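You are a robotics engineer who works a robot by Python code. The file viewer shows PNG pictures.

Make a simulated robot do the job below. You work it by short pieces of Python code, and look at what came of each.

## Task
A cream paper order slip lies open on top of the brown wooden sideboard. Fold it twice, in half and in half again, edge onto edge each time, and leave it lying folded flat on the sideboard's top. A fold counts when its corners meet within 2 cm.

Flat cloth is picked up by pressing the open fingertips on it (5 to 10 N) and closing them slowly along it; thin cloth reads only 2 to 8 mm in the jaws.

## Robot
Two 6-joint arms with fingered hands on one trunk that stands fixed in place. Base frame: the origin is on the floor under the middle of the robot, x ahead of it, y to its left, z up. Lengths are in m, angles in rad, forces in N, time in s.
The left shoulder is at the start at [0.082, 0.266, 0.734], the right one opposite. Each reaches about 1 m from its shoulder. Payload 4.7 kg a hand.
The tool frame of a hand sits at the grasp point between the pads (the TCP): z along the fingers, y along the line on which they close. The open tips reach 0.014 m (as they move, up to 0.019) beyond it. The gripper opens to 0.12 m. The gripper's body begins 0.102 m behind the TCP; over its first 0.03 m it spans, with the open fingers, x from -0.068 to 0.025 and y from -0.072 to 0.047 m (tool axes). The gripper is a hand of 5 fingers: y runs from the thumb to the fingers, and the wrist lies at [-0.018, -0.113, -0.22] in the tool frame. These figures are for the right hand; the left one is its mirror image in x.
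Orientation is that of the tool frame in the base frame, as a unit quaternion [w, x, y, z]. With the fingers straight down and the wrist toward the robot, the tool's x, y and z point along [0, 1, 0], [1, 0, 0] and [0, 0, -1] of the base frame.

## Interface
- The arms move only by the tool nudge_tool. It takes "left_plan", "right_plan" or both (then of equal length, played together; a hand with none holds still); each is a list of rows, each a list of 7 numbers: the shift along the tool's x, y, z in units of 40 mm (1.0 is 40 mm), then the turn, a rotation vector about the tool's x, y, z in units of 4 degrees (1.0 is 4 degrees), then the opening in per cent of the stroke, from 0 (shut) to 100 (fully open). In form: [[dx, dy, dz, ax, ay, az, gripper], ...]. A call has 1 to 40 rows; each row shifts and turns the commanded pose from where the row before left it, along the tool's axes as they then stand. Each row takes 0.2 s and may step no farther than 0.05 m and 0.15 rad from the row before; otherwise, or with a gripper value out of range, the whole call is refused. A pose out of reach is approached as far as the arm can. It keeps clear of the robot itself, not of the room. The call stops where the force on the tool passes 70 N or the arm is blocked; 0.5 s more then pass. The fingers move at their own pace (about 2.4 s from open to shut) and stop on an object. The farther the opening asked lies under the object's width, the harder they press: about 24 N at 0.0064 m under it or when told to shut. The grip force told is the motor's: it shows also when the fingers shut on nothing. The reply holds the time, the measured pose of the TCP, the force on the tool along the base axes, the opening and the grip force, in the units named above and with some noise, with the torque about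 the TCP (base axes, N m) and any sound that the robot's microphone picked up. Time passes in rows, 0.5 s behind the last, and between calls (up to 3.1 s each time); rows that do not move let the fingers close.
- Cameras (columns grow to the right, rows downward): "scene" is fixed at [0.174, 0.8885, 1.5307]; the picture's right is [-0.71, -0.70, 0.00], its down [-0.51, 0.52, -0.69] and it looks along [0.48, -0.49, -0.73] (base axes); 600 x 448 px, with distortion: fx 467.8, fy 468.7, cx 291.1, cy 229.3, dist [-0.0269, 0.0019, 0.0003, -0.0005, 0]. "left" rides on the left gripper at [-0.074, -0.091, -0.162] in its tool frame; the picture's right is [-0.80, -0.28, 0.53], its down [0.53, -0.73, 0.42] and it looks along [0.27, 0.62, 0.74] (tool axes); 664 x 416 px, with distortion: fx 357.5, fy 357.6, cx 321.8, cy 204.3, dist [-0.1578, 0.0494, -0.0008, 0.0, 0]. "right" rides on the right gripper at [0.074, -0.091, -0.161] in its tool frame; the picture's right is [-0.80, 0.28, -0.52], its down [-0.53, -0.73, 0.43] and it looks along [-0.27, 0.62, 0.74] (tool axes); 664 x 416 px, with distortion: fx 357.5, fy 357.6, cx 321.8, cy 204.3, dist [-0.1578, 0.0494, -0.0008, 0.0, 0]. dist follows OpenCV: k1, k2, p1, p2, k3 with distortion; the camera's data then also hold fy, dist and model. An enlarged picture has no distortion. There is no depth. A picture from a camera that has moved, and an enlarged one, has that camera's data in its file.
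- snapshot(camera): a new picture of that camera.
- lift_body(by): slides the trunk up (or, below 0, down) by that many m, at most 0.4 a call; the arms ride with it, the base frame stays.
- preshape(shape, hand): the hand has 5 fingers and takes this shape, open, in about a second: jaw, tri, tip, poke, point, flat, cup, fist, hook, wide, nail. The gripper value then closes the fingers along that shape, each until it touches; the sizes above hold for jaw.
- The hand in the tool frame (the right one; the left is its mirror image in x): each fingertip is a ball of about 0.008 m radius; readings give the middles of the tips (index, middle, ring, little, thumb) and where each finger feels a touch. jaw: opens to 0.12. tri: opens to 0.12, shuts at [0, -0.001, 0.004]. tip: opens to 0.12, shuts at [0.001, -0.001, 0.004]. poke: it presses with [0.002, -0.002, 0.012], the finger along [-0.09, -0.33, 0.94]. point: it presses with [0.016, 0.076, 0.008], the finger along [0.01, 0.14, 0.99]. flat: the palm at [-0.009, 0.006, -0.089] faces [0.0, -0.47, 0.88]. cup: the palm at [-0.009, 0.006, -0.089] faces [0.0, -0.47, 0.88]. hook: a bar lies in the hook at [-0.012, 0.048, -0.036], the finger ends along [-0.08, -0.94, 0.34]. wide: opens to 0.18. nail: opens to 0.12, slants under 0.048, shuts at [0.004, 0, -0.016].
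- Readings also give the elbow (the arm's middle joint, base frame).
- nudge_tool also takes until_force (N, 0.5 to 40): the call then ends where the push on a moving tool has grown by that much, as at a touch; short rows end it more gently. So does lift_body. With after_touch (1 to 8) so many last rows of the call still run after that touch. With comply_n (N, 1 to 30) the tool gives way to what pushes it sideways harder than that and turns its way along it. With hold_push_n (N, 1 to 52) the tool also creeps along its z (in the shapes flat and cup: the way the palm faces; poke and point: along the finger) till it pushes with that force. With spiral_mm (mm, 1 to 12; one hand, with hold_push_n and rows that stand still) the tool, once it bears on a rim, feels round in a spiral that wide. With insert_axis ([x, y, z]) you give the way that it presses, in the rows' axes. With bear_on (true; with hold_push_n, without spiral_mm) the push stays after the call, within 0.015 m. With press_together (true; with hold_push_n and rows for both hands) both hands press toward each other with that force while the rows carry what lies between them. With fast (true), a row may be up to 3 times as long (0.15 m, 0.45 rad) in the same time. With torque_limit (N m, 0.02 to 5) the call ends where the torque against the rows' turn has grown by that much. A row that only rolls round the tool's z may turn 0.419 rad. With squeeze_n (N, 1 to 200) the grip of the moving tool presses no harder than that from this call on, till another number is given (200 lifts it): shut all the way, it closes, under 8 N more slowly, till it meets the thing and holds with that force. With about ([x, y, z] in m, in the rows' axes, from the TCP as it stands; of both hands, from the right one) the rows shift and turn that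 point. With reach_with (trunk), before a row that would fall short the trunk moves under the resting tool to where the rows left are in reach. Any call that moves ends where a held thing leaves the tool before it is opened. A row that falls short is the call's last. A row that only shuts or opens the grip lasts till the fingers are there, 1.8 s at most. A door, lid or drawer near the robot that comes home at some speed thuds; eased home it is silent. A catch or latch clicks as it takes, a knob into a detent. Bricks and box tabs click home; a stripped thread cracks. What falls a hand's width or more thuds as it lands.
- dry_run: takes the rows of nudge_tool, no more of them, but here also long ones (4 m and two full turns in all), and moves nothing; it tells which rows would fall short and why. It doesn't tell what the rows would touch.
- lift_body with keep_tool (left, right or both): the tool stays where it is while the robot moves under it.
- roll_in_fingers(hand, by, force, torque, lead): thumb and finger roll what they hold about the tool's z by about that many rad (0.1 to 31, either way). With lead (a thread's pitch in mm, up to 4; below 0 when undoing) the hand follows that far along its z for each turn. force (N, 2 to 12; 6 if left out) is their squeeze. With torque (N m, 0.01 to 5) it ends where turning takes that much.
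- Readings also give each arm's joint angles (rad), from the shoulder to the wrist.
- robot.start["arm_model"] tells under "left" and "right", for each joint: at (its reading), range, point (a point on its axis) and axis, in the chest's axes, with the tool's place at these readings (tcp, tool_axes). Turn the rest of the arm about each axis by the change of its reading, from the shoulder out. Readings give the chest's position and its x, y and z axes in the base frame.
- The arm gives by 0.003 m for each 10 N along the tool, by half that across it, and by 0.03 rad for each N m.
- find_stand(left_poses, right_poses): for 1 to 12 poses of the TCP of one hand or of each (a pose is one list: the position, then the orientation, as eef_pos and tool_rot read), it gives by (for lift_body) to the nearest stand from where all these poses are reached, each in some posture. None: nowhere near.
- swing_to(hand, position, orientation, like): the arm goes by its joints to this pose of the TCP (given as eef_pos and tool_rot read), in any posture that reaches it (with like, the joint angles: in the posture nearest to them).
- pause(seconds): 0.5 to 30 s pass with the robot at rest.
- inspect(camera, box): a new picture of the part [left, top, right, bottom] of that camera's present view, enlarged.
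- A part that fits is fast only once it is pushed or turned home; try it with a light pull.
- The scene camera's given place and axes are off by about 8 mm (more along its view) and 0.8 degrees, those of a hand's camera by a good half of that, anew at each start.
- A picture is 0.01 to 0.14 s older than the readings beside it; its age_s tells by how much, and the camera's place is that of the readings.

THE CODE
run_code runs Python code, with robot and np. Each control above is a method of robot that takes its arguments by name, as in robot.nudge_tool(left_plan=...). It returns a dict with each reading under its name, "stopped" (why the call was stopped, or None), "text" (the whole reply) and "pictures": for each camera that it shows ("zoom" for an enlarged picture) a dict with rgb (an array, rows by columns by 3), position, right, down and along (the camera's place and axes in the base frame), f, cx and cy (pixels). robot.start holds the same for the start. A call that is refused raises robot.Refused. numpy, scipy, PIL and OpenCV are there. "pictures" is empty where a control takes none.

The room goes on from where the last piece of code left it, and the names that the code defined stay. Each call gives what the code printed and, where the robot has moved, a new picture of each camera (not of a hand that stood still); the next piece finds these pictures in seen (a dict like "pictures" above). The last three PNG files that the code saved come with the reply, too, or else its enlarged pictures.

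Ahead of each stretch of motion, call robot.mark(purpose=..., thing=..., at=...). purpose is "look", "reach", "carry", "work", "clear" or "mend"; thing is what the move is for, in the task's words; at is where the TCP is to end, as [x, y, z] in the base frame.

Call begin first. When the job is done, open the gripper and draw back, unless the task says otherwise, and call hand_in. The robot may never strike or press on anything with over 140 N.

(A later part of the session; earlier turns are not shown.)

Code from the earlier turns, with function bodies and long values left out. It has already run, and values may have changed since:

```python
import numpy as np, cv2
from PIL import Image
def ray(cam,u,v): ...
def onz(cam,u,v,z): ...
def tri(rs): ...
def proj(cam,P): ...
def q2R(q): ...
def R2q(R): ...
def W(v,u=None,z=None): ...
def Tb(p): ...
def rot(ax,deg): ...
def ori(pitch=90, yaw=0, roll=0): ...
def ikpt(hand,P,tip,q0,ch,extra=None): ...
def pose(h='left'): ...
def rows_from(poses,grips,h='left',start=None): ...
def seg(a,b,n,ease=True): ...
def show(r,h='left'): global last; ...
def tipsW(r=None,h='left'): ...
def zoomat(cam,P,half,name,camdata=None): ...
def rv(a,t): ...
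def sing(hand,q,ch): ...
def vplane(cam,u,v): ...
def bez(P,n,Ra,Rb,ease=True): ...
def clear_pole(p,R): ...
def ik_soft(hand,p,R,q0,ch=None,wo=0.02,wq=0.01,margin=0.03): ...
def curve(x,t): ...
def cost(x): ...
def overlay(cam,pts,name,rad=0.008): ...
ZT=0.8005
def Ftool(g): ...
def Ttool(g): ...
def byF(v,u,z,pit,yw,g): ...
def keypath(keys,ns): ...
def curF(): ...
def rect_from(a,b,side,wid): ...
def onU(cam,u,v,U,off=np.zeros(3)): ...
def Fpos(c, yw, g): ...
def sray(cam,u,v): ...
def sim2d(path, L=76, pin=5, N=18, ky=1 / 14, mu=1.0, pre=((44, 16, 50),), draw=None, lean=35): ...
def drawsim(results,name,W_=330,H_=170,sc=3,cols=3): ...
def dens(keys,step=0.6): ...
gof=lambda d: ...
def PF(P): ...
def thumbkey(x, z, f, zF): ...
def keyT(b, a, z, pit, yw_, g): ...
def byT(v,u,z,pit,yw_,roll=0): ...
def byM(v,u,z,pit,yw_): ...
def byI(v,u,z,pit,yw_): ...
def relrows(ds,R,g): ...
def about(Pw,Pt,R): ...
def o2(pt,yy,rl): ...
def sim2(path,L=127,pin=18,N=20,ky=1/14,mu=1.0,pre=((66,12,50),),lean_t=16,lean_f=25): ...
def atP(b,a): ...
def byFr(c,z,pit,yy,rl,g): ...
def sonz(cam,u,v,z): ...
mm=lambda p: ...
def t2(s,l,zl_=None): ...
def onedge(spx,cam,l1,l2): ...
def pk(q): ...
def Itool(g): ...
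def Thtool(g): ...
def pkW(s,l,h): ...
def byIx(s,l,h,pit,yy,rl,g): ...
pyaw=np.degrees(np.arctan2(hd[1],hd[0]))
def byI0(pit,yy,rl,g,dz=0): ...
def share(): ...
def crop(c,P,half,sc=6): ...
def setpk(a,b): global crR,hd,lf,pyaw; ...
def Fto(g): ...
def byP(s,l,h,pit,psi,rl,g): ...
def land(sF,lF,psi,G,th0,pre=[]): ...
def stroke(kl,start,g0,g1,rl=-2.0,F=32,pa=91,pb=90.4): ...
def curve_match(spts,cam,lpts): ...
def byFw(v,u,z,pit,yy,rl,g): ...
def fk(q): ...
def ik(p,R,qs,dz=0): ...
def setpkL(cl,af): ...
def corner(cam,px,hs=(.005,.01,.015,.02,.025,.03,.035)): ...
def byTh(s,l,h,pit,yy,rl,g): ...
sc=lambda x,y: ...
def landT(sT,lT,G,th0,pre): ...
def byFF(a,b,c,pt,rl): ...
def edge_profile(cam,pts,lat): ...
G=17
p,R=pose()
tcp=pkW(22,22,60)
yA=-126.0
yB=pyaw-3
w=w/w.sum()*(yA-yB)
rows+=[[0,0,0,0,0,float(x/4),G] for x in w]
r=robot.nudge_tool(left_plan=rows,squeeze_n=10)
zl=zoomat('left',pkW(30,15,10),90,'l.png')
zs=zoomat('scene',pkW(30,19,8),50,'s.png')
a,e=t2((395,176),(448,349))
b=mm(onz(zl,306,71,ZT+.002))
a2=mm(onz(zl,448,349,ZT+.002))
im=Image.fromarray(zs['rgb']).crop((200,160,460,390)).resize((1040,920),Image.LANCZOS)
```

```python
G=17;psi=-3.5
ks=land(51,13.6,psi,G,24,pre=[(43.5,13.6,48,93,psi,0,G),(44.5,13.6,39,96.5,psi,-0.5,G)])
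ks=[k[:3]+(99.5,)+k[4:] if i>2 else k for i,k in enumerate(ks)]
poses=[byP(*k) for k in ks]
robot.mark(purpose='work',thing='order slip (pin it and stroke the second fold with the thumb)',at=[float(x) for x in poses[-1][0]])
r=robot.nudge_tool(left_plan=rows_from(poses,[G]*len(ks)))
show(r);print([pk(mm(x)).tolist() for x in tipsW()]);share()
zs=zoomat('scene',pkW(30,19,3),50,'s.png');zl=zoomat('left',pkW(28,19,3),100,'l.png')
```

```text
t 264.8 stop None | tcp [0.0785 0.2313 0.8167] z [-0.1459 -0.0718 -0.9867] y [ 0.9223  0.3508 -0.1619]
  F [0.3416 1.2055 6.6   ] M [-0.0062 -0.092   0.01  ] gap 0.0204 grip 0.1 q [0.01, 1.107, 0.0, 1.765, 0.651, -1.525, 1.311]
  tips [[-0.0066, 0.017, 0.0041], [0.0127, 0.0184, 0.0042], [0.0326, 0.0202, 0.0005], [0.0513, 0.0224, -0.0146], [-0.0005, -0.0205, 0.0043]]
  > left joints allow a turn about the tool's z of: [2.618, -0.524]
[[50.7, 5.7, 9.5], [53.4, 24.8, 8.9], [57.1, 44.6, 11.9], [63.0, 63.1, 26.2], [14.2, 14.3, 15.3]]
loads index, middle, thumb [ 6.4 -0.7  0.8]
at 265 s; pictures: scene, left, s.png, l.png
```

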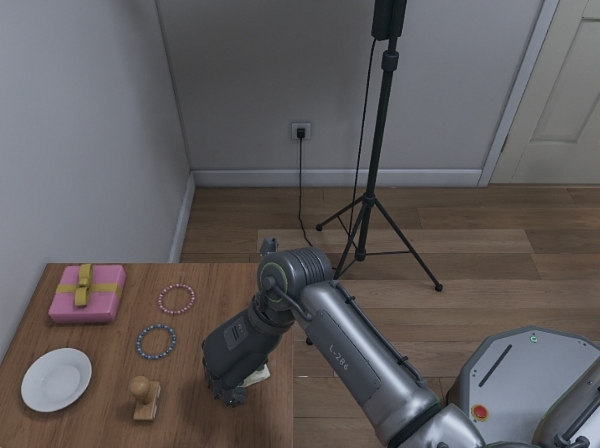

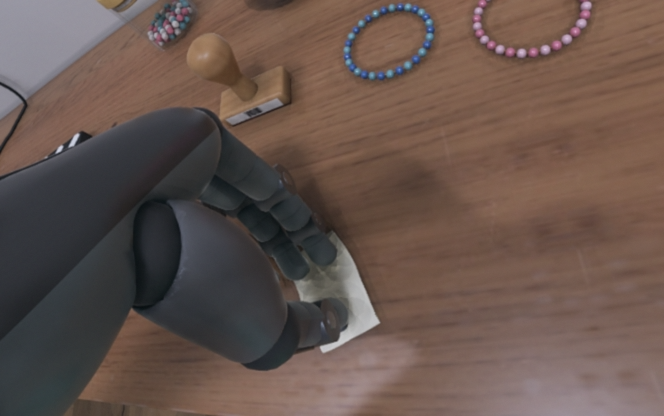

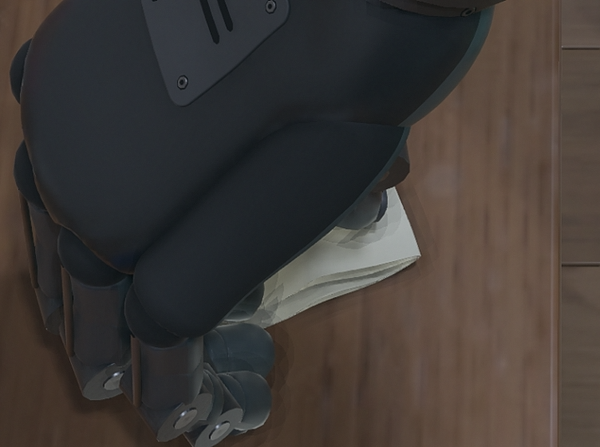

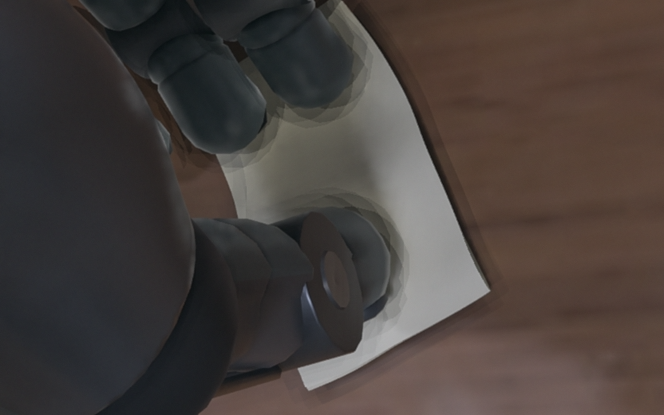

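```python
def stroke(kl,start,g0,g1,rl=-2.0,F=34,pa=91.2,pb=90.6):
    sF,lF,h,p0,psi=kl[:5]
    seq=[(96.5,g0),(93.5,g0),(pa,g0),(pa,g0),(pa,g0)]
    n=int((g1-g0)/3.0)
    for i in range(1,n+1): seq.append((pa+(pb-pa)*i/n,g0+(g1-g0)*i/n))
    ks=[(sF-8*np.radians(p0-pit),lF,h,pit,psi,rl,g) for pit,g in seq]
    ps=[byP(*k) for k in ks]
    r=robot.nudge_tool(left_plan=rows_from(ps,[k[-1] for k in ks],start=start),hold_push_n=F,squeeze_n=1)
    return r,ks,ps
r,ks2,poses2=stroke(ks[-1],poses[-1],17,33,rl=-2)
show(r);print([pk(mm(x)).tolist() for x in tipsW()]);share()
zs=zoomat('scene',pkW(30,19,3),50,'s.png');zl=zoomat('left',pkW(22,19,3),100,'l.png')
```

```text
t 267.4 stop None | tcp [0.067  0.2236 0.8146] z [ 0.0208 -0.0318 -0.9993] y [0.9352 0.3539 0.0082]
  F [-0.6567  2.0442 36.6   ] M [ 0.079  -0.1194  0.06  ] gap 0.0471 grip 0.0 q [-0.04, 1.031, 0.0, 1.89, 0.41, -1.538, 1.384]
  tips [[-0.0073, 0.0328, 0.0046], [0.0126, 0.0314, 0.004], [0.0332, 0.0288, 0.0006], [0.0506, 0.0309, -0.0142], [-0.0005, -0.0353, 0.0039]]
  > left_touch: [-, -, -, -, [-0.0057, -0.0389, 0.0146]]
  > left joints allow a turn about the tool's z of: [2.967, -0.698]
[[53.8, 1.5, 10.0], [53.7, 21.4, 9.9], [52.6, 42.3, 12.5], [55.8, 60.0, 26.7], [-13.7, 13.0, 9.9]]
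loads index, middle, thumb [12.4  8.7 15.4]
at 268 s; pictures: scene, right, left, s.png, l.png
```

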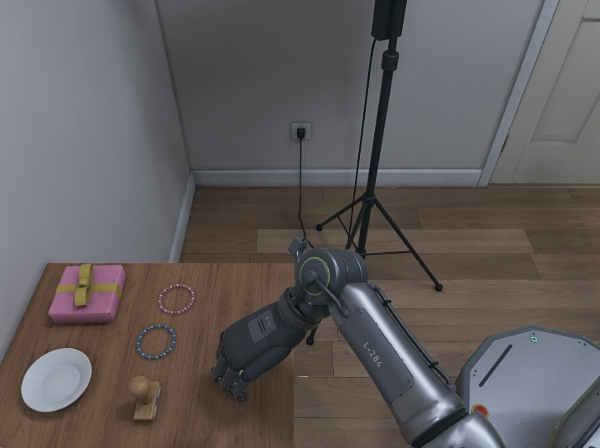

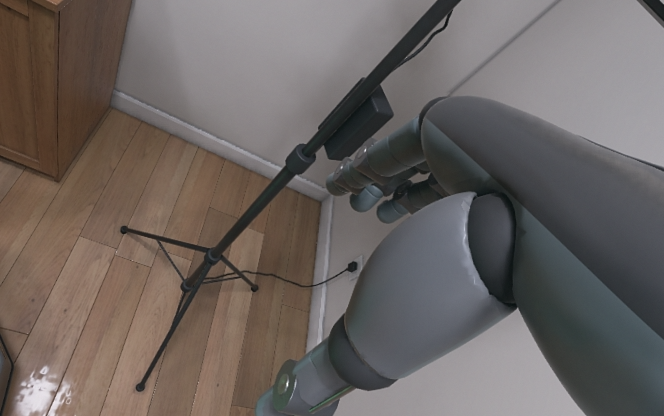

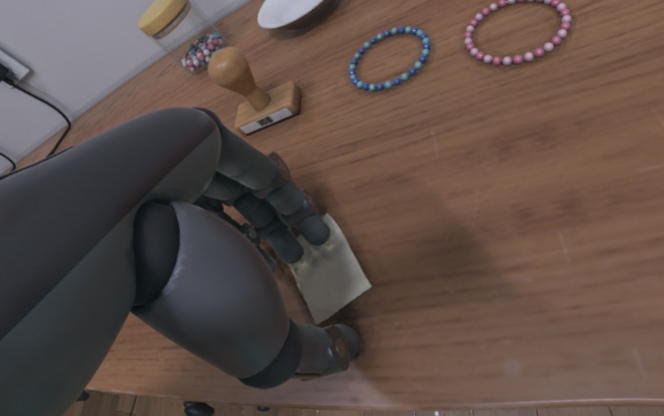

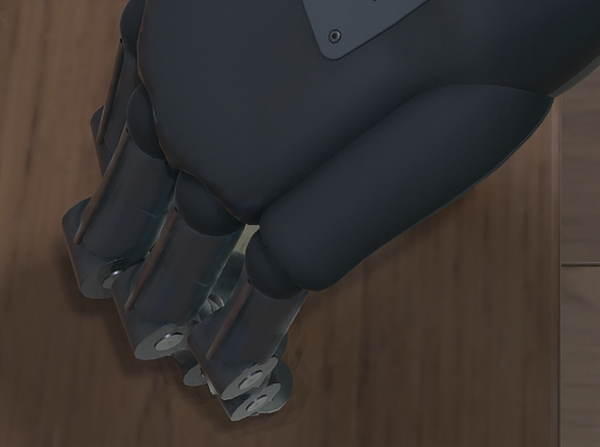

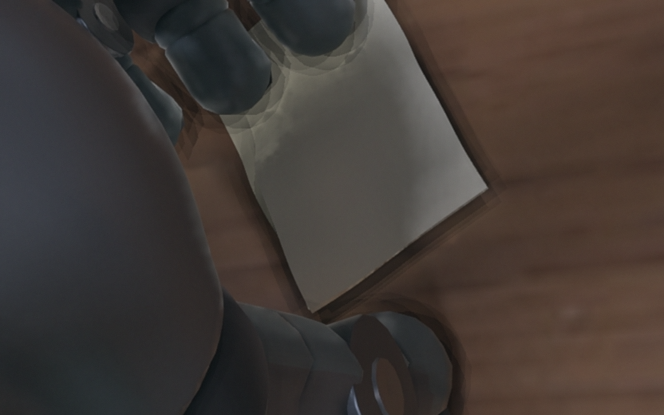

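```python
kl=ks2[-1]
k0=[kl[0]+3,kl[1]-1,1.0,kl[3],psi,-2,38]
keys=[k0,[k0[0],k0[1],12,92,psi,-2,38],[k0[0]-4,k0[1],34,94,psi,0,38],[44,16,50,96,-9,0,24],[43,18,52,97,-14,0,17]]
kp=keypath(keys,[2,2,2,2])
poses=[byP(*k) for k in kp]
robot.mark(purpose='work',thing='order slip (move on to the open end of the second crease)',at=[float(x) for x in poses[-1][0]])
gs=[38,38,38,38,30,22,17,17]
r=robot.nudge_tool(left_plan=rows_from(poses,gs,start=byP(*k0)),squeeze_n=10)
show(r);print([pk(mm(x)).tolist() for x in tipsW()])
zs=zoomat('scene',pkW(30,19,8),50,'s.png');zl=zoomat('left',pkW(32,15,10),90,'l.png')
```

```text
t 270.1 stop None | tcp [0.0647 0.2351 0.8505] z [-0.1226 -0.0247 -0.9922] y [ 0.9753  0.1822 -0.125 ]
  F [ 0.4971 -0.2072  0.5   ] M [ 0.0143 -0.014  -0.03  ] gap 0.0215 grip 0.0 q [-0.063, 1.227, 0.0, 1.873, 0.731, -1.435, 1.246]
  tips [[-0.0069, 0.0178, 0.0048], [0.0129, 0.0193, 0.0048], [0.0326, 0.019, 0.0005], [0.0512, 0.0215, -0.014], [0.0001, -0.0217, 0.0033]]
  > left joints allow a turn about the tool's z of: [2.618, -0.524]
[[39.1, 11.8, 43.0], [45.4, 30.6, 42.8], [50.4, 49.6, 47.1], [59.2, 66.6, 61.1], [3.0, 28.1, 49.4]]
at 270 s; pictures: scene, right, left, s.png, l.png
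```

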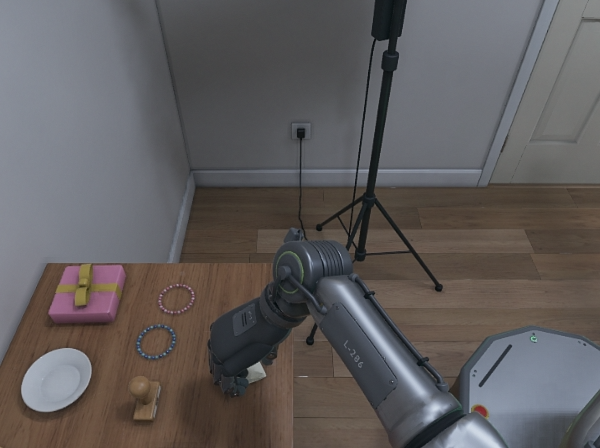

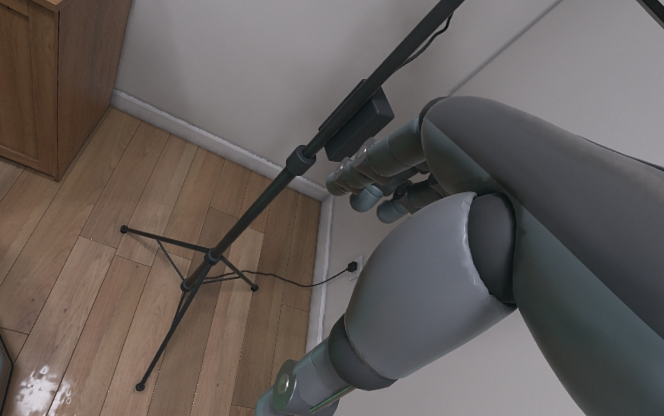

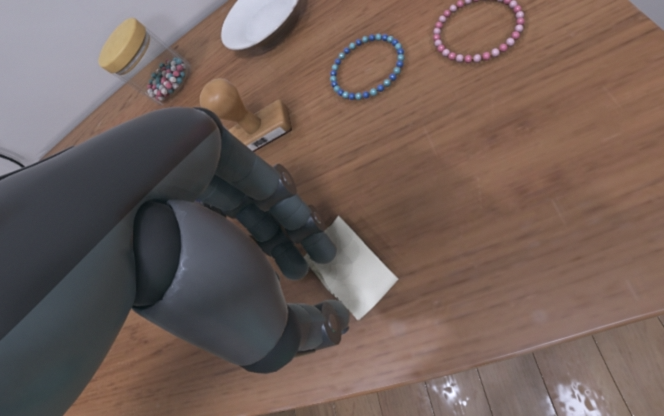

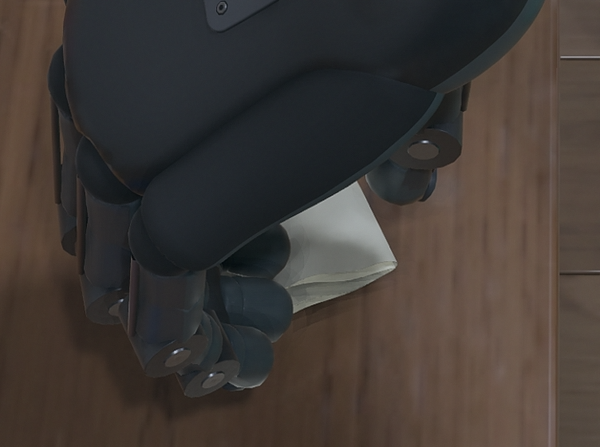

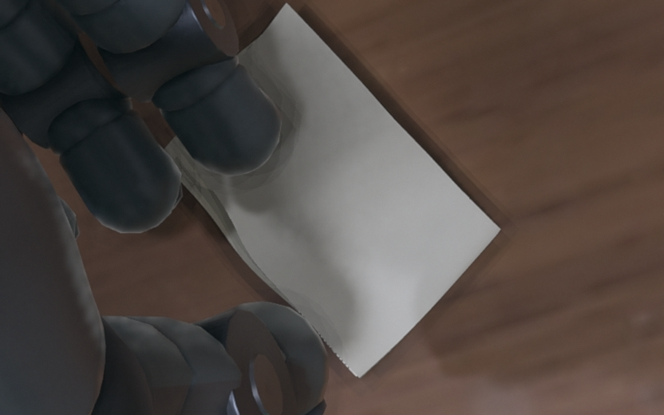

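```python
cl,e=t2((397,264),(359,378));print('crL',cl,e)
cr=mm(onz(zl,501,229,ZT+.003));cl2=mm(onz(zl,359,378,ZT+.003));print(cr,cl2,np.linalg.norm(cr-cl2))
l_=(cl2-cr)[:2]/np.linalg.norm((cl2-cr)[:2]);h_=np.array([l_[1],-l_[0]]);setpk(cr,cr[:2]+h_);print(pyaw)
print('topR',corner(zl,(286,3)),[round(float(np.linalg.norm(np.array(q)-[0,0,3])),1) for q in corner(zl,(286,3))])
print('bot L edge',[pk(mm(onz(zl,*px,ZT+.001))).tolist() for px in [(166,147),(190,192),(228,245)]])
for s_ in [(293,281),(320,272),(350,268)]:
    print('L edge',pk(onedge(s_,zl,(222,205),(250,256))),pk(onedge(s_,zl,(250,256),(300,312))))
print([pk(mm(x)).tolist() for x in tipsW()])
im=Image.fromarray(zs['rgb']).crop((240,170,420,330)).resize((1080,960),Image.LANCZOS);im.save('a.png')
```

```text
crL [ 46.1 237.7   0.3] [0.6 0.6]
[ 62.3 204.1   3. ] [ 45.1 236.7   3. ] 36.8591915266735
27.81645898366984
topR [[63.2, -1.1, 5.0], [60.0, -1.6, 10.0], [56.9, -2.2, 15.0], [53.8, -2.7, 20.0], [50.5, -3.3, 25.0], [47.4, -3.8, 30.0], [44.2, -4.3, 35.0]] [63.2, 60.4, 58.2, 56.5, 55.2, 54.7, 54.7]
bot L edge [[63.7, 38.5, 1.0], [52.2, 40.5, 1.0], [37.8, 41.2, 1.0]]
L edge [31.5 34.5 13.8] [31.8 35.2 15.4]
L edge [24.  35.6 14.2] [23.9 35.4 13.4]
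L edge [15.9 37.6 12.5] [15.4 36.1  9.1]
[[30.8, 14.7, 43.0], [38.2, 33.1, 42.8], [44.2, 51.9, 47.1], [53.8, 68.4, 61.1], [-4.3, 32.9, 49.4]]
at 270 s; pictures: a.png
```

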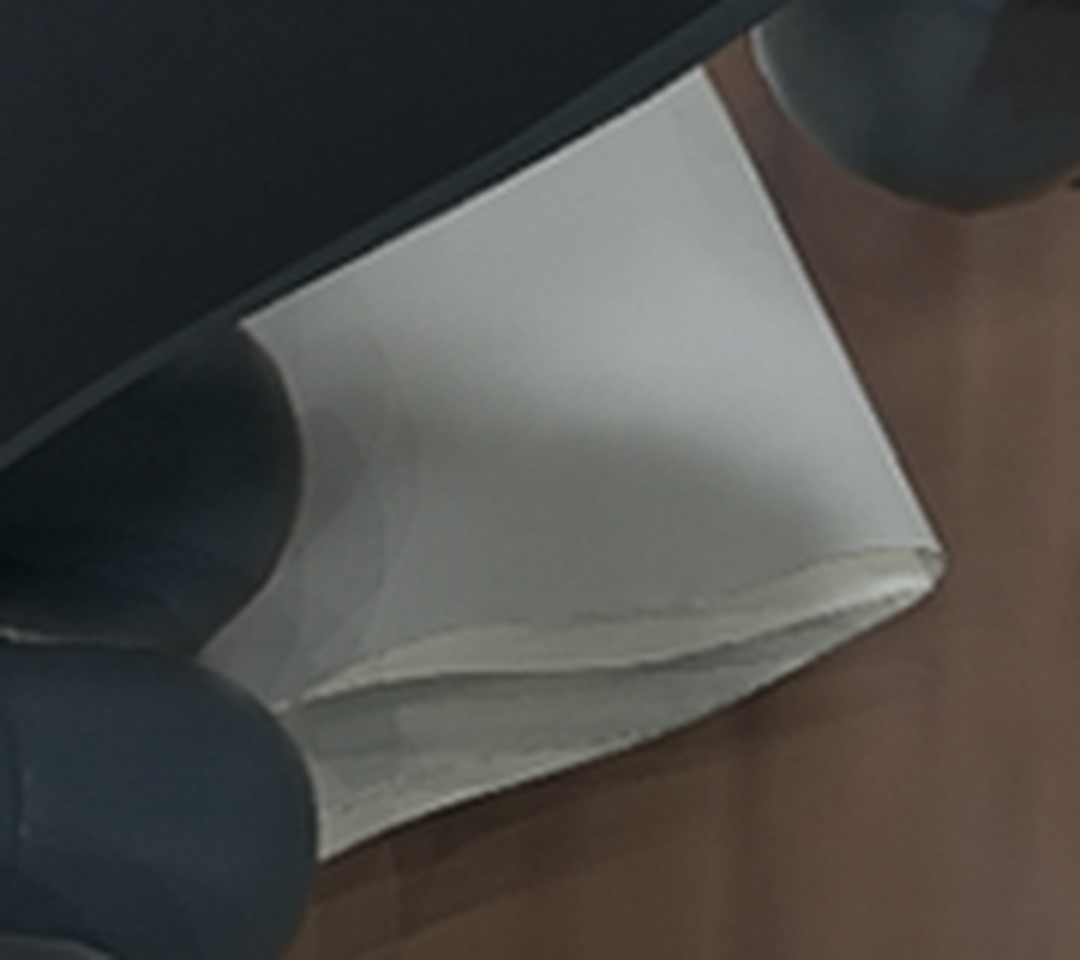

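```python
p,R=pose()
tg=(W(0.052,0.198,0.905),o2(95,0,0))
ps=seg((p,R),tg,8)
robot.mark(purpose='clear',thing='order slip (draw the hand clear and check the folds)',at=[float(x) for x in tg[0]])
r=robot.nudge_tool(left_plan=rows_from(ps,[25,40,55,70,85,100,100,100]))
show(r)
zs=zoomat('scene',pkW(30,19,8),50,'s.png');zl=zoomat('left',pkW(32,19,8),65,'l.png')
```

```text
t 272.3 stop None | tcp [0.0539 0.1967 0.9045] z [-0.0887 -0.0005 -0.9961] y [ 0.9961  0.0015 -0.0887]
  F [ 0.9101  0.9283 -0.3   ] M [-0.0213  0.0069  0.    ] gap 0.0962 grip 0.0 q [-0.021, 1.306, 0.0, 1.983, 0.805, -1.436, 1.182]
  tips [[-0.0079, 0.0561, 0.0051], [0.0137, 0.0567, 0.0047], [0.0325, 0.0576, 0.0013], [0.0508, 0.0536, -0.0162], [0.0006, -0.0567, 0.0042]]
  > left joints allow a turn about the tool's z of: [2.443, -0.524]
at 273 s; pictures: scene, left, s.png, l.png
```

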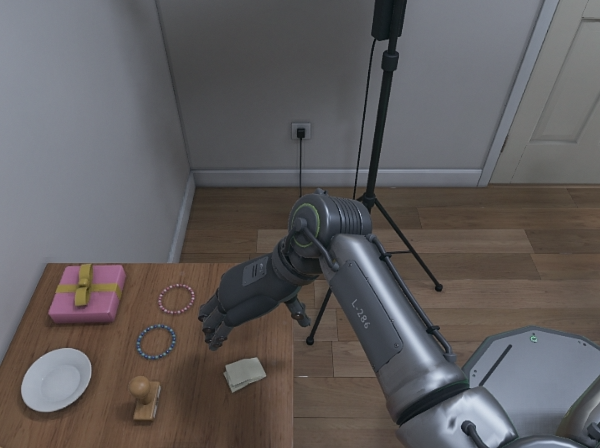

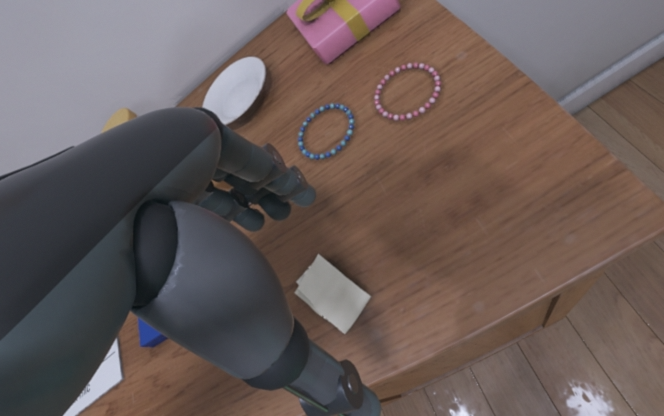

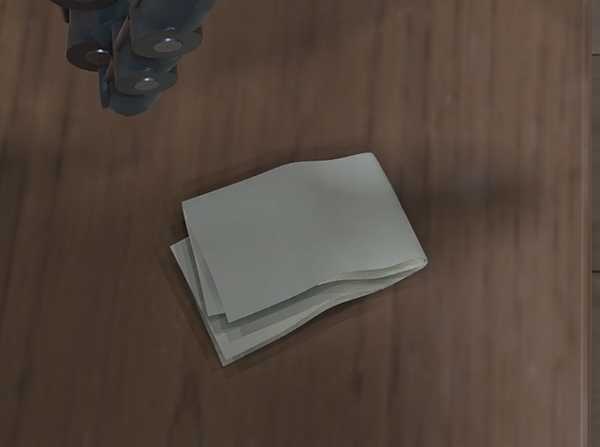

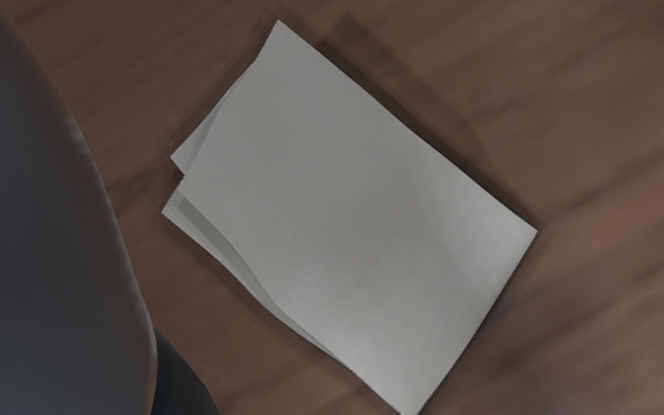

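```python
im=Image.fromarray(zs['rgb']).crop((155,180,295,380)).resize((840,1200),Image.LANCZOS);im.save('a.png')
im=Image.fromarray(zl['rgb']).crop((140,0,340,270)).resize((900,1215),Image.LANCZOS);im.save('b.png')
def t3(s,l,c=None):
    P,e=tri([sray(zs,*s),ray(zl if c is None else c,*l)]);return pk(mm(P)),np.round(np.array(e)*1000,1)
print('An',t3((229,322),(181,182)),'Bn',t3((208,316),(171,156)),'topR',t3((182,202),(278,20)),'Bf',t3((228,360),(161,211)),'Af',t3((223,365),(161,211)),'crR',t3((371,153),(538,231)))
print('Af',pk(mm(sonz(zs,223,365,ZT+.0005))),'botR',pk(mm(sonz(zs,170,247,ZT+.001))),'crL',pk(mm(sonz(zs,428,262,ZT+.0015))))
```

```text
An (array([58.6, 32.9, 11. ]), array([0.1, 0.1])) Bn (array([62.8, 29.9, 12.7]), array([0.6, 0.6])) topR (array([57. , -1.8, 17.1]), array([0.6, 0.6])) Bf (array([62.3, 40.4,  5.9]), array([0.3, 0.3])) Af (array([63.6, 40.6,  4.3]), array([0.7, 0.7])) crR (array([1.9, 0.8, 1.4]), array([0.7, 0.7]))
Af [63.8 38.4  0.5] botR [63.8  0.3  1. ] crL [ 2.1 37.7  1.5]
at 273 s; pictures: a.png, b.png
```

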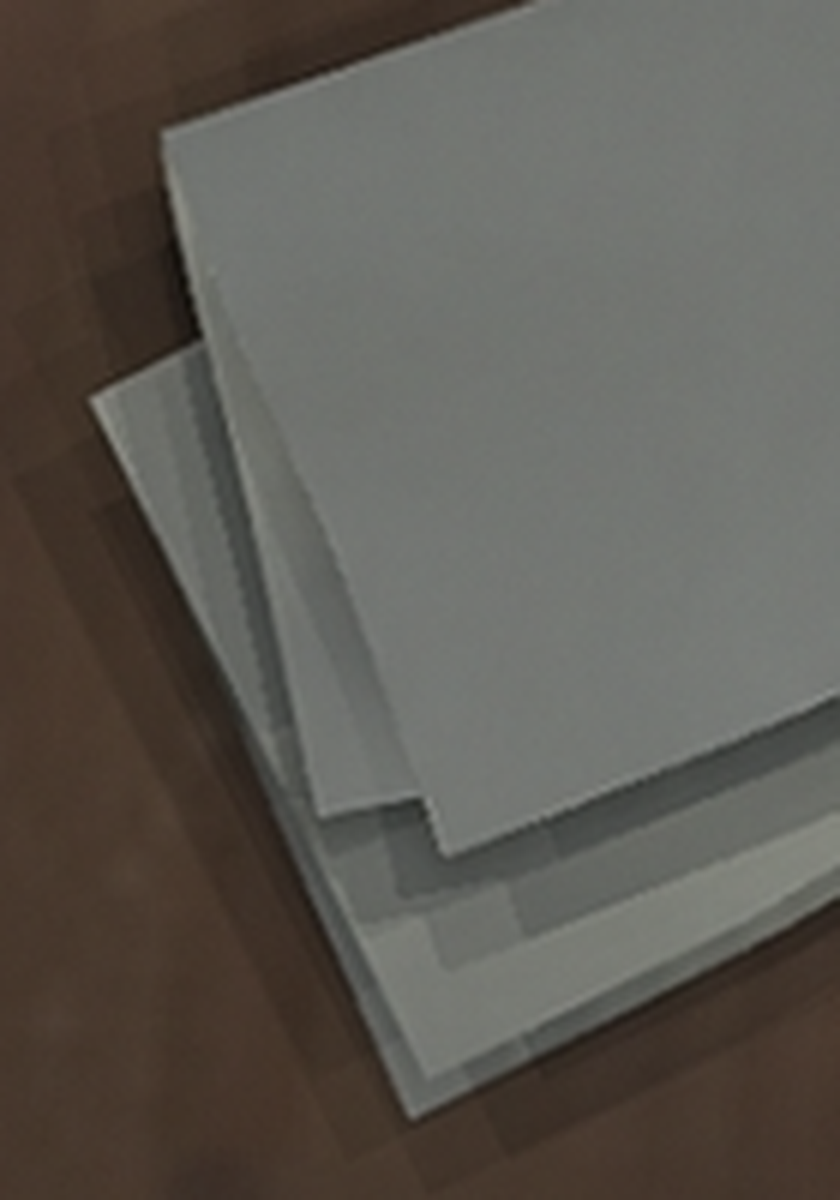

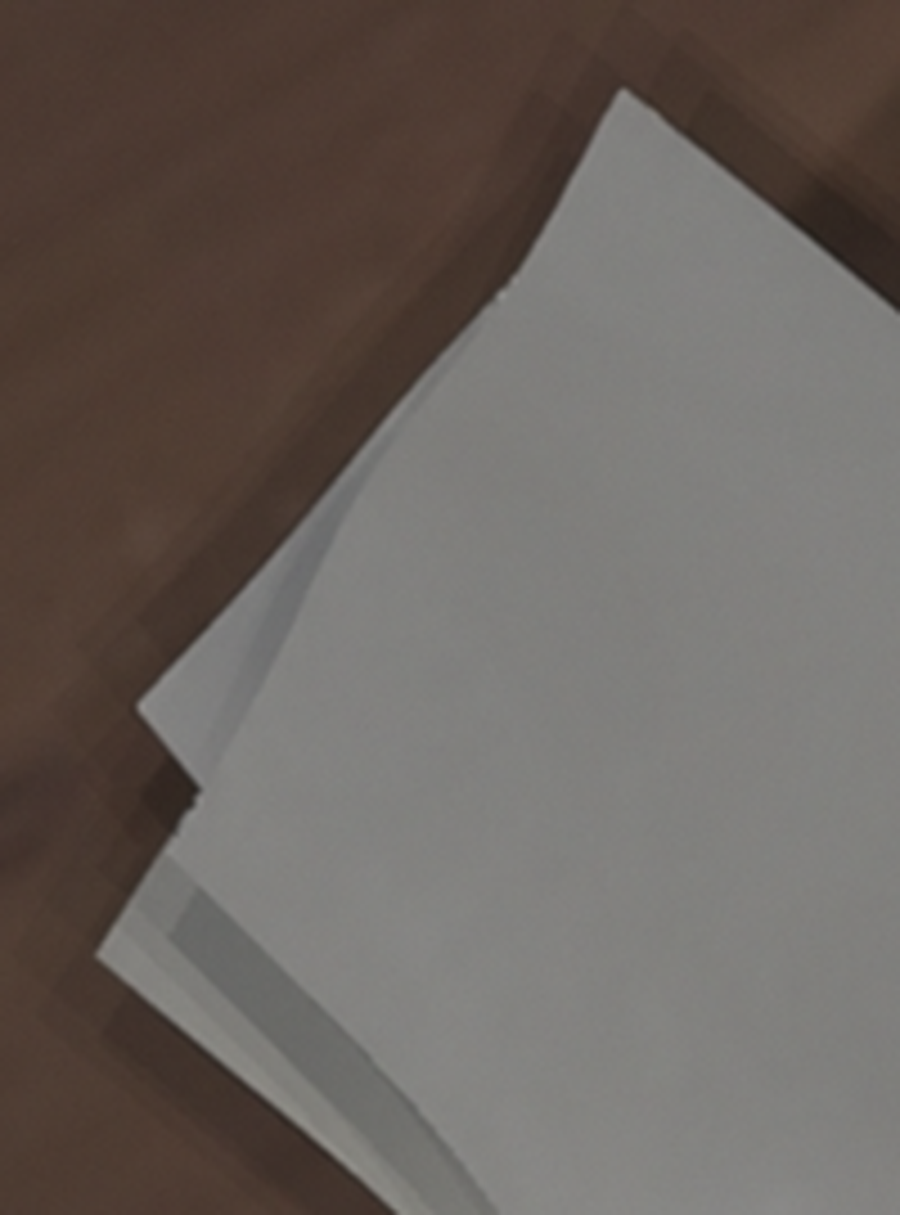

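```python
An=t3((229,322),(177.8,189))[0];Bn=t3((208.3,316),(170.4,157))[0];Bf=t3((226,359.5),(161,212))[0];tR=t3((182,202),(278.3,19.5))[0]
Af=pk(mm(sonz(zs,223.8,366,ZT+.0005)));bR=pk(mm(sonz(zs,170,246.5,ZT+.001)))
C=dict(An=An,Bn=Bn,Bf=Bf,Af=Af);print(C,tR,bR)
import itertools
for a,b in itertools.combinations(C,2): print(a,b,round(float(np.linalg.norm(C[a]-C[b])),1))
print('folded corners',np.linalg.norm(tR-bR))
for x in curve_match([(370,153),(358,154),(345,157),(320,161),(295,162),(275,168),(250,177),(215,190),(183,202)],zl,[(540,232),(500,203),(460,172),(410,135),(370,99),(320,55),(278,20)]): print('R',x)
for x in curve_match([(420,259),(400,265),(375,270),(350,271),(325,280),(290,298),(255,312),(230,322)],zl,[(178,189),(205,215),(225,240),(245,266),(272,297),(310,335),(350,369),(402,414),(410,421)]): print('L',x)
```

```text
{'An': array([58.3, 33.7, 11.7]), 'Bn': array([62.7, 30.1, 12.8]), 'Bf': array([62.4, 40.3,  5.9]), 'Af': array([63.6, 38.7,  0.5])} [57.1 -1.9 17. ] [63.7  0.2  1. ]
An Bn 5.8
An Bf 9.7
An Af 13.4
Bn Bf 12.3
Bn Af 15.0
Bf Af 5.8
folded corners 17.434735443934905
R [2.9, 1.0, 3.2, np.float64(0.1)]
R [6.4, 0.9, 5.5, np.float64(0.3)]
R [10.3, 0.9, 7.0, np.float64(0.2)]
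R [17.7, 0.5, 10.5, np.float64(0.0)]
R [24.7, 0.1, 15.3, np.float64(0.0)]
R [30.5, -0.4, 16.1, np.float64(0.2)]
R [37.8, -0.8, 16.7, np.float64(0.1)]
R [47.9, -1.3, 17.3, np.float64(0.1)]
R [57.2, -2.0, 17.4, np.float64(5.0)]
L [4.4, 37.7, 5.5, np.float64(0.0)]
L [10.3, 37.5, 7.3, np.float64(0.3)]
L [17.5, 37.1, 10.3, np.float64(0.2)]
L [24.2, 36.1, 14.2, np.float64(0.2)]
L [31.4, 35.5, 14.6, np.float64(0.3)]
L [41.6, 34.9, 12.7, np.float64(0.3)]
L [51.4, 34.0, 12.2, np.float64(0.2)]
L [58.5, 33.3, 11.9, np.float64(5.9)]
at 273 s; pictures: none, as the robot has not moved
```

```python
G=13;psi=6
p,R=pose();f0=pk(mm(p+R@Fto(100)));print(f0)
keys=[[f0[0],f0[1],f0[2],95,-pyaw,0,100],[47,2,60,97,-6,-0.5,45],[46,11.5,38,99,psi-1,-1,16],[46.3,12,28,99.5,psi,-1,G]]
pre=[tuple(k) for k in keypath(keys,[5,4,2])]
ks=pre+[(s_,12,h_,99.5,psi,-1,G) for s_,h_ in [(47.6,22),(49.2,16.5),(50.5,12),(51,8.5),(51,5.5)]]
poses=[byP(*k) for k in ks]
gs=[88,76,64,52,40,28,18]+[G]*(len(ks)-7)
robot.mark(purpose='work',thing='order slip (pin it and stroke the closed side of the second fold)',at=[float(x) for x in poses[-1][0]])
rows=rows_from(poses,gs)
# let the fingers finish closing before they come down on the paper
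r=robot.nudge_tool(left_plan=rows[:10])
show(r);print([pk(mm(x)).tolist() for x in tipsW()])
if abs(r['left_finger_gap']-G*0.0012)<0.006:
    r=robot.nudge_tool(left_plan=rows[10:])
    show(r);print([pk(mm(x)).tolist() for x in tipsW()]);share()
zs=zoomat('scene',pkW(30,19,3),50,'s.png');zl=zoomat('left',pkW(28,15,3),100,'l.png')
```

```text
[ 50.1 -31.3  93. ]
t 275.1 stop None | tcp [0.0856 0.224  0.8386] z [-0.1259 -0.1011 -0.9869] y [ 0.8251  0.5417 -0.1608]
  F [-0.4284  0.42   -0.2   ] M [ 0.007   0.0071 -0.02  ] gap 0.0177 grip 0.0 q [0.091, 1.094, 0.0, 1.761, 0.628, -1.702, 1.485]
  tips [[-0.007, 0.016, 0.004], [0.0135, 0.0159, 0.0039], [0.0328, 0.0174, -0.0005], [0.0497, 0.0192, -0.0136], [0.0001, -0.0169, 0.0032]]
  > left joints allow a turn about the tool's z of: [2.967, -0.349]
[[45.7, 1.1, 31.7], [43.6, 21.5, 31.5], [43.9, 41.0, 35.3], [46.1, 58.4, 47.7], [12.8, 5.1, 37.7]]
t 276.8 stop None | tcp [0.0917 0.2284 0.8169] z [-0.1245 -0.0997 -0.9872] y [ 0.8264  0.5402 -0.1588]
  F [0.5391 2.6925 6.6   ] M [ 0.0434 -0.0986  0.02  ] gap 0.0165 grip 0.0 q [0.089, 1.049, 0.0, 1.71, 0.574, -1.662, 1.45]
  tips [[-0.0071, 0.0151, 0.004], [0.0131, 0.0152, 0.0039], [0.0328, 0.0174, -0.0005], [0.0497, 0.0192, -0.0136], [0.0001, -0.0169, 0.0032]]
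  > left joints allow a turn about the tool's z of: [3.142, -0.524]
[[52.2, 1.9, 10.2], [50.4, 22.1, 9.9], [51.4, 42.1, 13.6], [53.6, 59.4, 26.0], [20.2, 6.2, 15.9]]
loads index, middle, thumb [6.1 0.1 0.4]
at 277 s; pictures: scene, left, s.png, l.png
```

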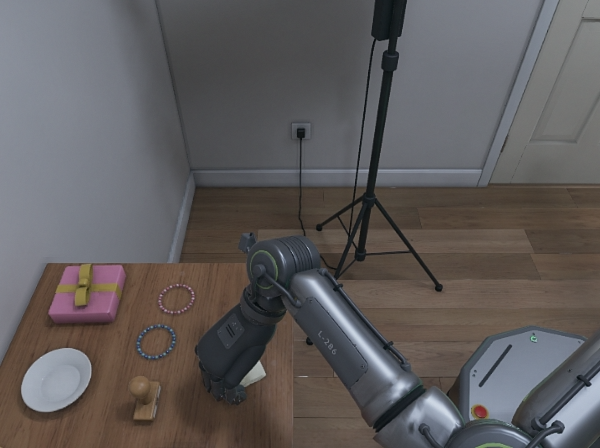

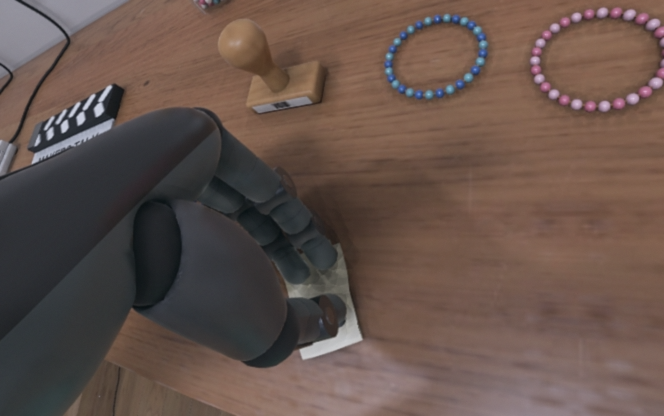

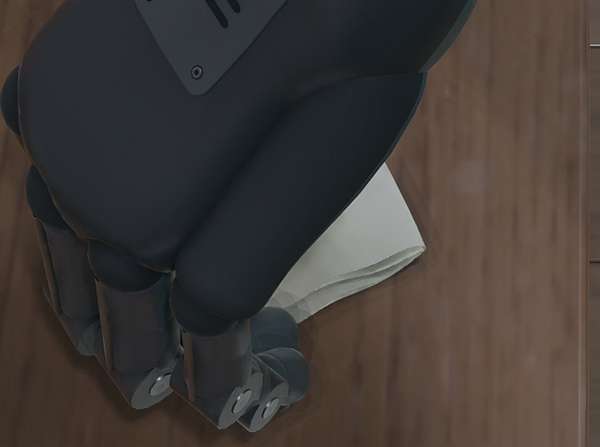

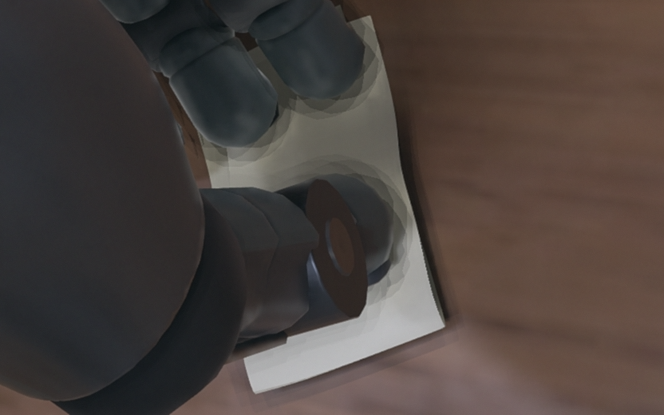

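```python
r,ks2,poses2=stroke(ks[-1],poses[-1],13,32,rl=-2,pa=91.4,pb=90.7)
show(r);print([pk(mm(x)).tolist() for x in tipsW()]);share()
zl=zoomat('left',pkW(25,15,3),100,'l.png')
```

```text
t 279.6 stop None | tcp [0.0797 0.2178 0.8148] z [ 0.0301 -0.027  -0.9992] y [0.8337 0.5522 0.0102]
  F [-1.5066  2.1772 34.9   ] M [ 0.2994 -0.2375  0.15  ] gap 0.0528 grip 0.1 q [0.065, 0.951, 0.0, 1.824, 0.316, -1.716, 1.484]
  tips [[-0.007, 0.036, 0.0058], [0.0134, 0.0317, 0.0044], [0.0338, 0.0281, 0.0003], [0.0504, 0.0305, -0.0141], [-0.0011, -0.0421, 0.0035]]
  > left_touch: [-, -, -, -, [-0.0006, -0.0475, 0.0142]]
  > left joints allow a turn about the tool's z of: [3.316, -0.349]
[[58.3, 0.4, 9.1], [52.0, 20.4, 9.7], [46.4, 40.4, 13.0], [46.9, 57.7, 26.7], [-19.9, -1.4, 10.4]]
loads index, middle, thumb [10.8 13.4 10.7]
at 280 s; pictures: scene, right, left, l.png
```

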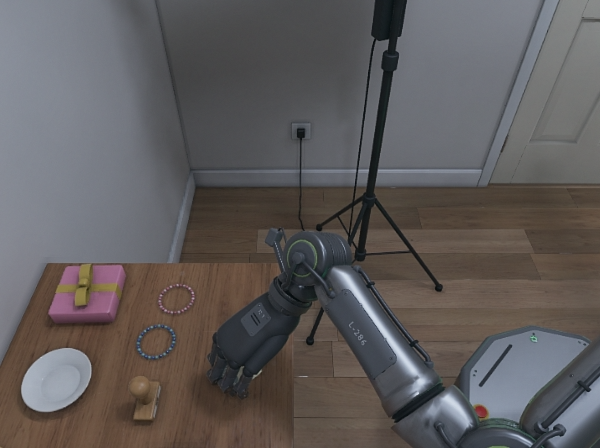

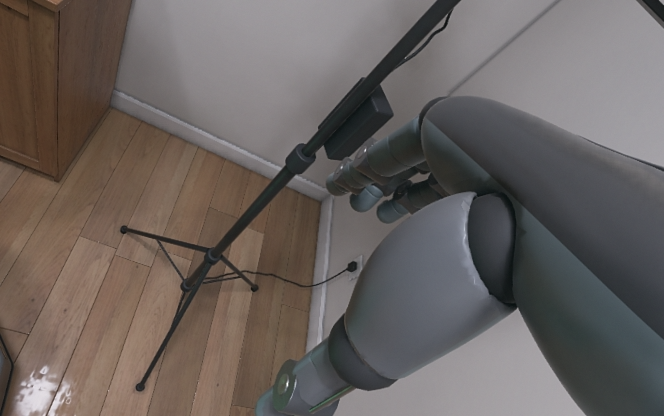

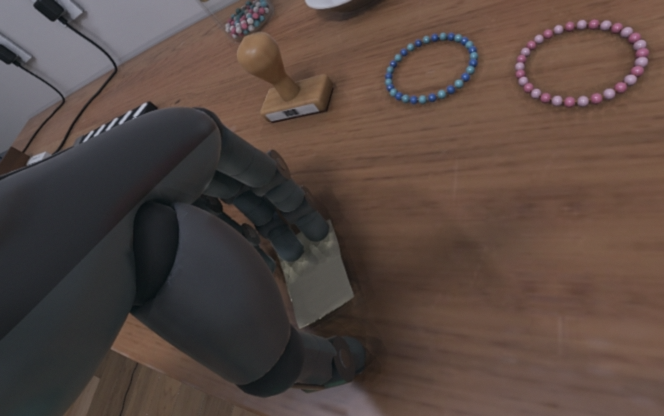

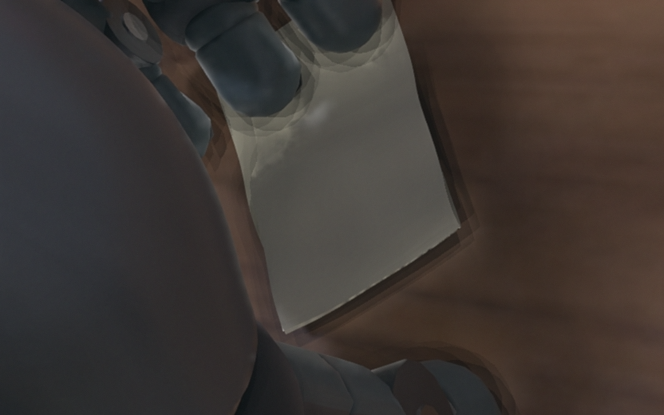

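```python
kl=ks2[-1]
k0=[kl[0]+3,kl[1]-1,1.0,kl[3],psi,-2,40]
keys=[k0,[k0[0],k0[1],12,91.5,psi,-2,40],[k0[0]-2,k0[1],34,92.5,psi,-1,40],[52,-4,70,94,psi-12,0,70],[50,-31,98,95,-pyaw+2,0,100]]
kp=keypath(keys,[2,2,3,5])
poses=[byP(*k) for k in kp]
robot.mark(purpose='clear',thing='order slip (let go and draw the hand clear)',at=[float(x) for x in poses[-1][0]])
gs=[40,40,40,40,52,64,76,88,100,100,100,100]
r=robot.nudge_tool(left_plan=rows_from(poses,gs,start=byP(*k0)),squeeze_n=10)
show(r)
zs=zoomat('scene',pkW(33,19,8),50,'s.png');zl=zoomat('left',pkW(34,19,8),65,'l.png')
```

```text
t 283.4 stop None | tcp [0.0529 0.1964 0.8976] z [-0.0832  0.0006 -0.9965] y [ 0.996   0.0321 -0.0831]
  F [0.35  0.357 0.4  ] M [ 0.0354 -0.0067  0.04  ] gap 0.1149 grip 0.0 q [-0.014, 1.279, 0.0, 1.986, 0.771, -1.468, 1.199]
  tips [[-0.0068, 0.068, 0.0048], [0.0131, 0.0676, 0.0055], [0.0331, 0.0678, 0.0004], [0.0508, 0.0668, -0.0218], [-0.0005, -0.0687, 0.0022]]
  > left joints allow a turn about the tool's z of: [2.443, -0.524]
at 283 s; pictures: scene, right, left, s.png, l.png
```

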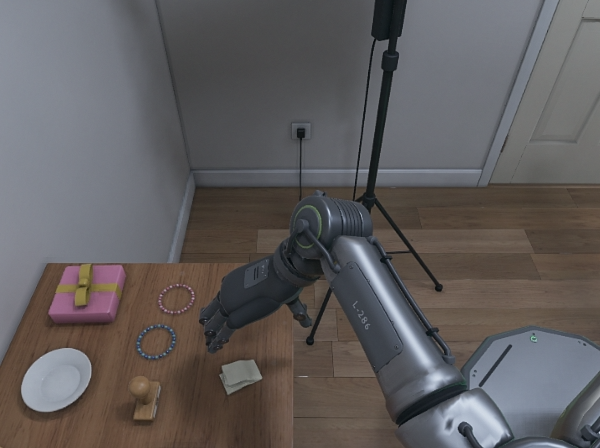

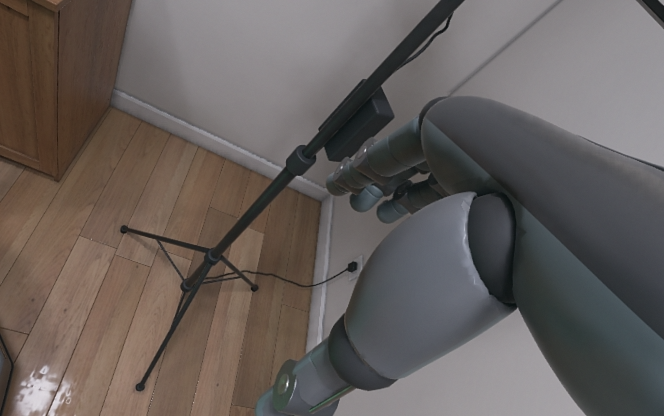

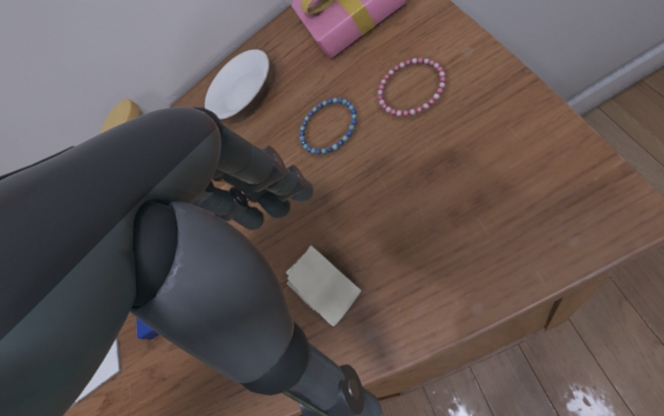

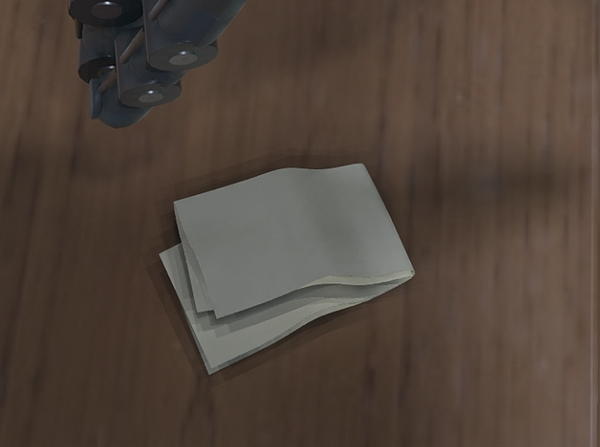

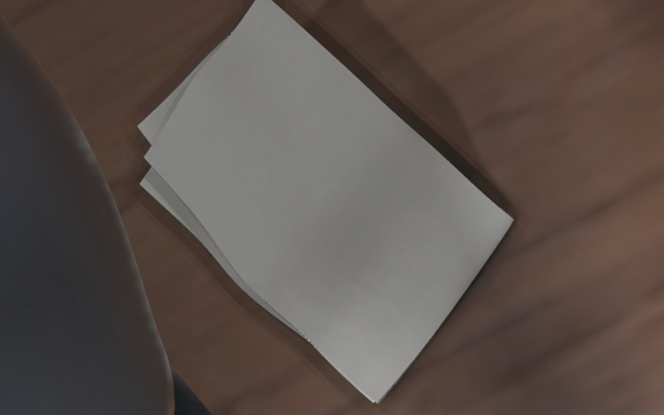

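```python
z2=zoomat('left',pkW(50,15,12),65,'l.png')
Af0=mm(sonz(zs,208.5,375,ZT+.0005));bR0=mm(sonz(zs,159.5,254,ZT+.001))
l_=(Af0-bR0)[:2]/np.linalg.norm((Af0-bR0)[:2]);h_=np.array([l_[1],-l_[0]]);a=bR0[:2]-62*h_;setpk(a,a+h_);print(pyaw)
An=t3((216,319),(144,157));Bn=t3((197,312),(137,126));Bf=t3((211,369),(139,183));tR=t3((174,202),(260,-8))
print(An,Bn,Bf,tR,'crR',t3((362,164),(514,219)),'crL',t3((414,273),(376,403)))
C=dict(An=An[0],Bn=Bn[0],Bf=Bf[0],Af=pk(Af0))
for a,b in itertools.combinations(C,2): print(a,b,round(float(np.linalg.norm(C[a]-C[b])),1))
print('folded corners',np.linalg.norm(tR[0]-pk(bR0)))
im=Image.fromarray(zs['rgb']).crop((150,150,430,385)).resize((1260,1058),Image.LANCZOS);im.save('a.png')
```

```text
26.299487472698658
(array([55.6, 33.1, 17.7]), array([0.3, 0.3])) (array([59.6, 29.7, 19.3]), array([0.3, 0.3])) (array([61.1, 40.3,  6.6]), array([0.2, 0.2])) (array([54.4, -2.4, 20.8]), array([0.2, 0.2])) crR (array([0.4, 0.4, 2.5]), array([0.2, 0.2])) crL (array([ 0.3, 37.4,  3. ]), array([0.2, 0.2]))
An Bn 5.5
An Bf 14.3
An Af 19.2
Bn Bf 16.6
Bn Af 20.9
Bf Af 6.4
folded corners 21.343851573696817
at 283 s; pictures: l.png, a.png
```

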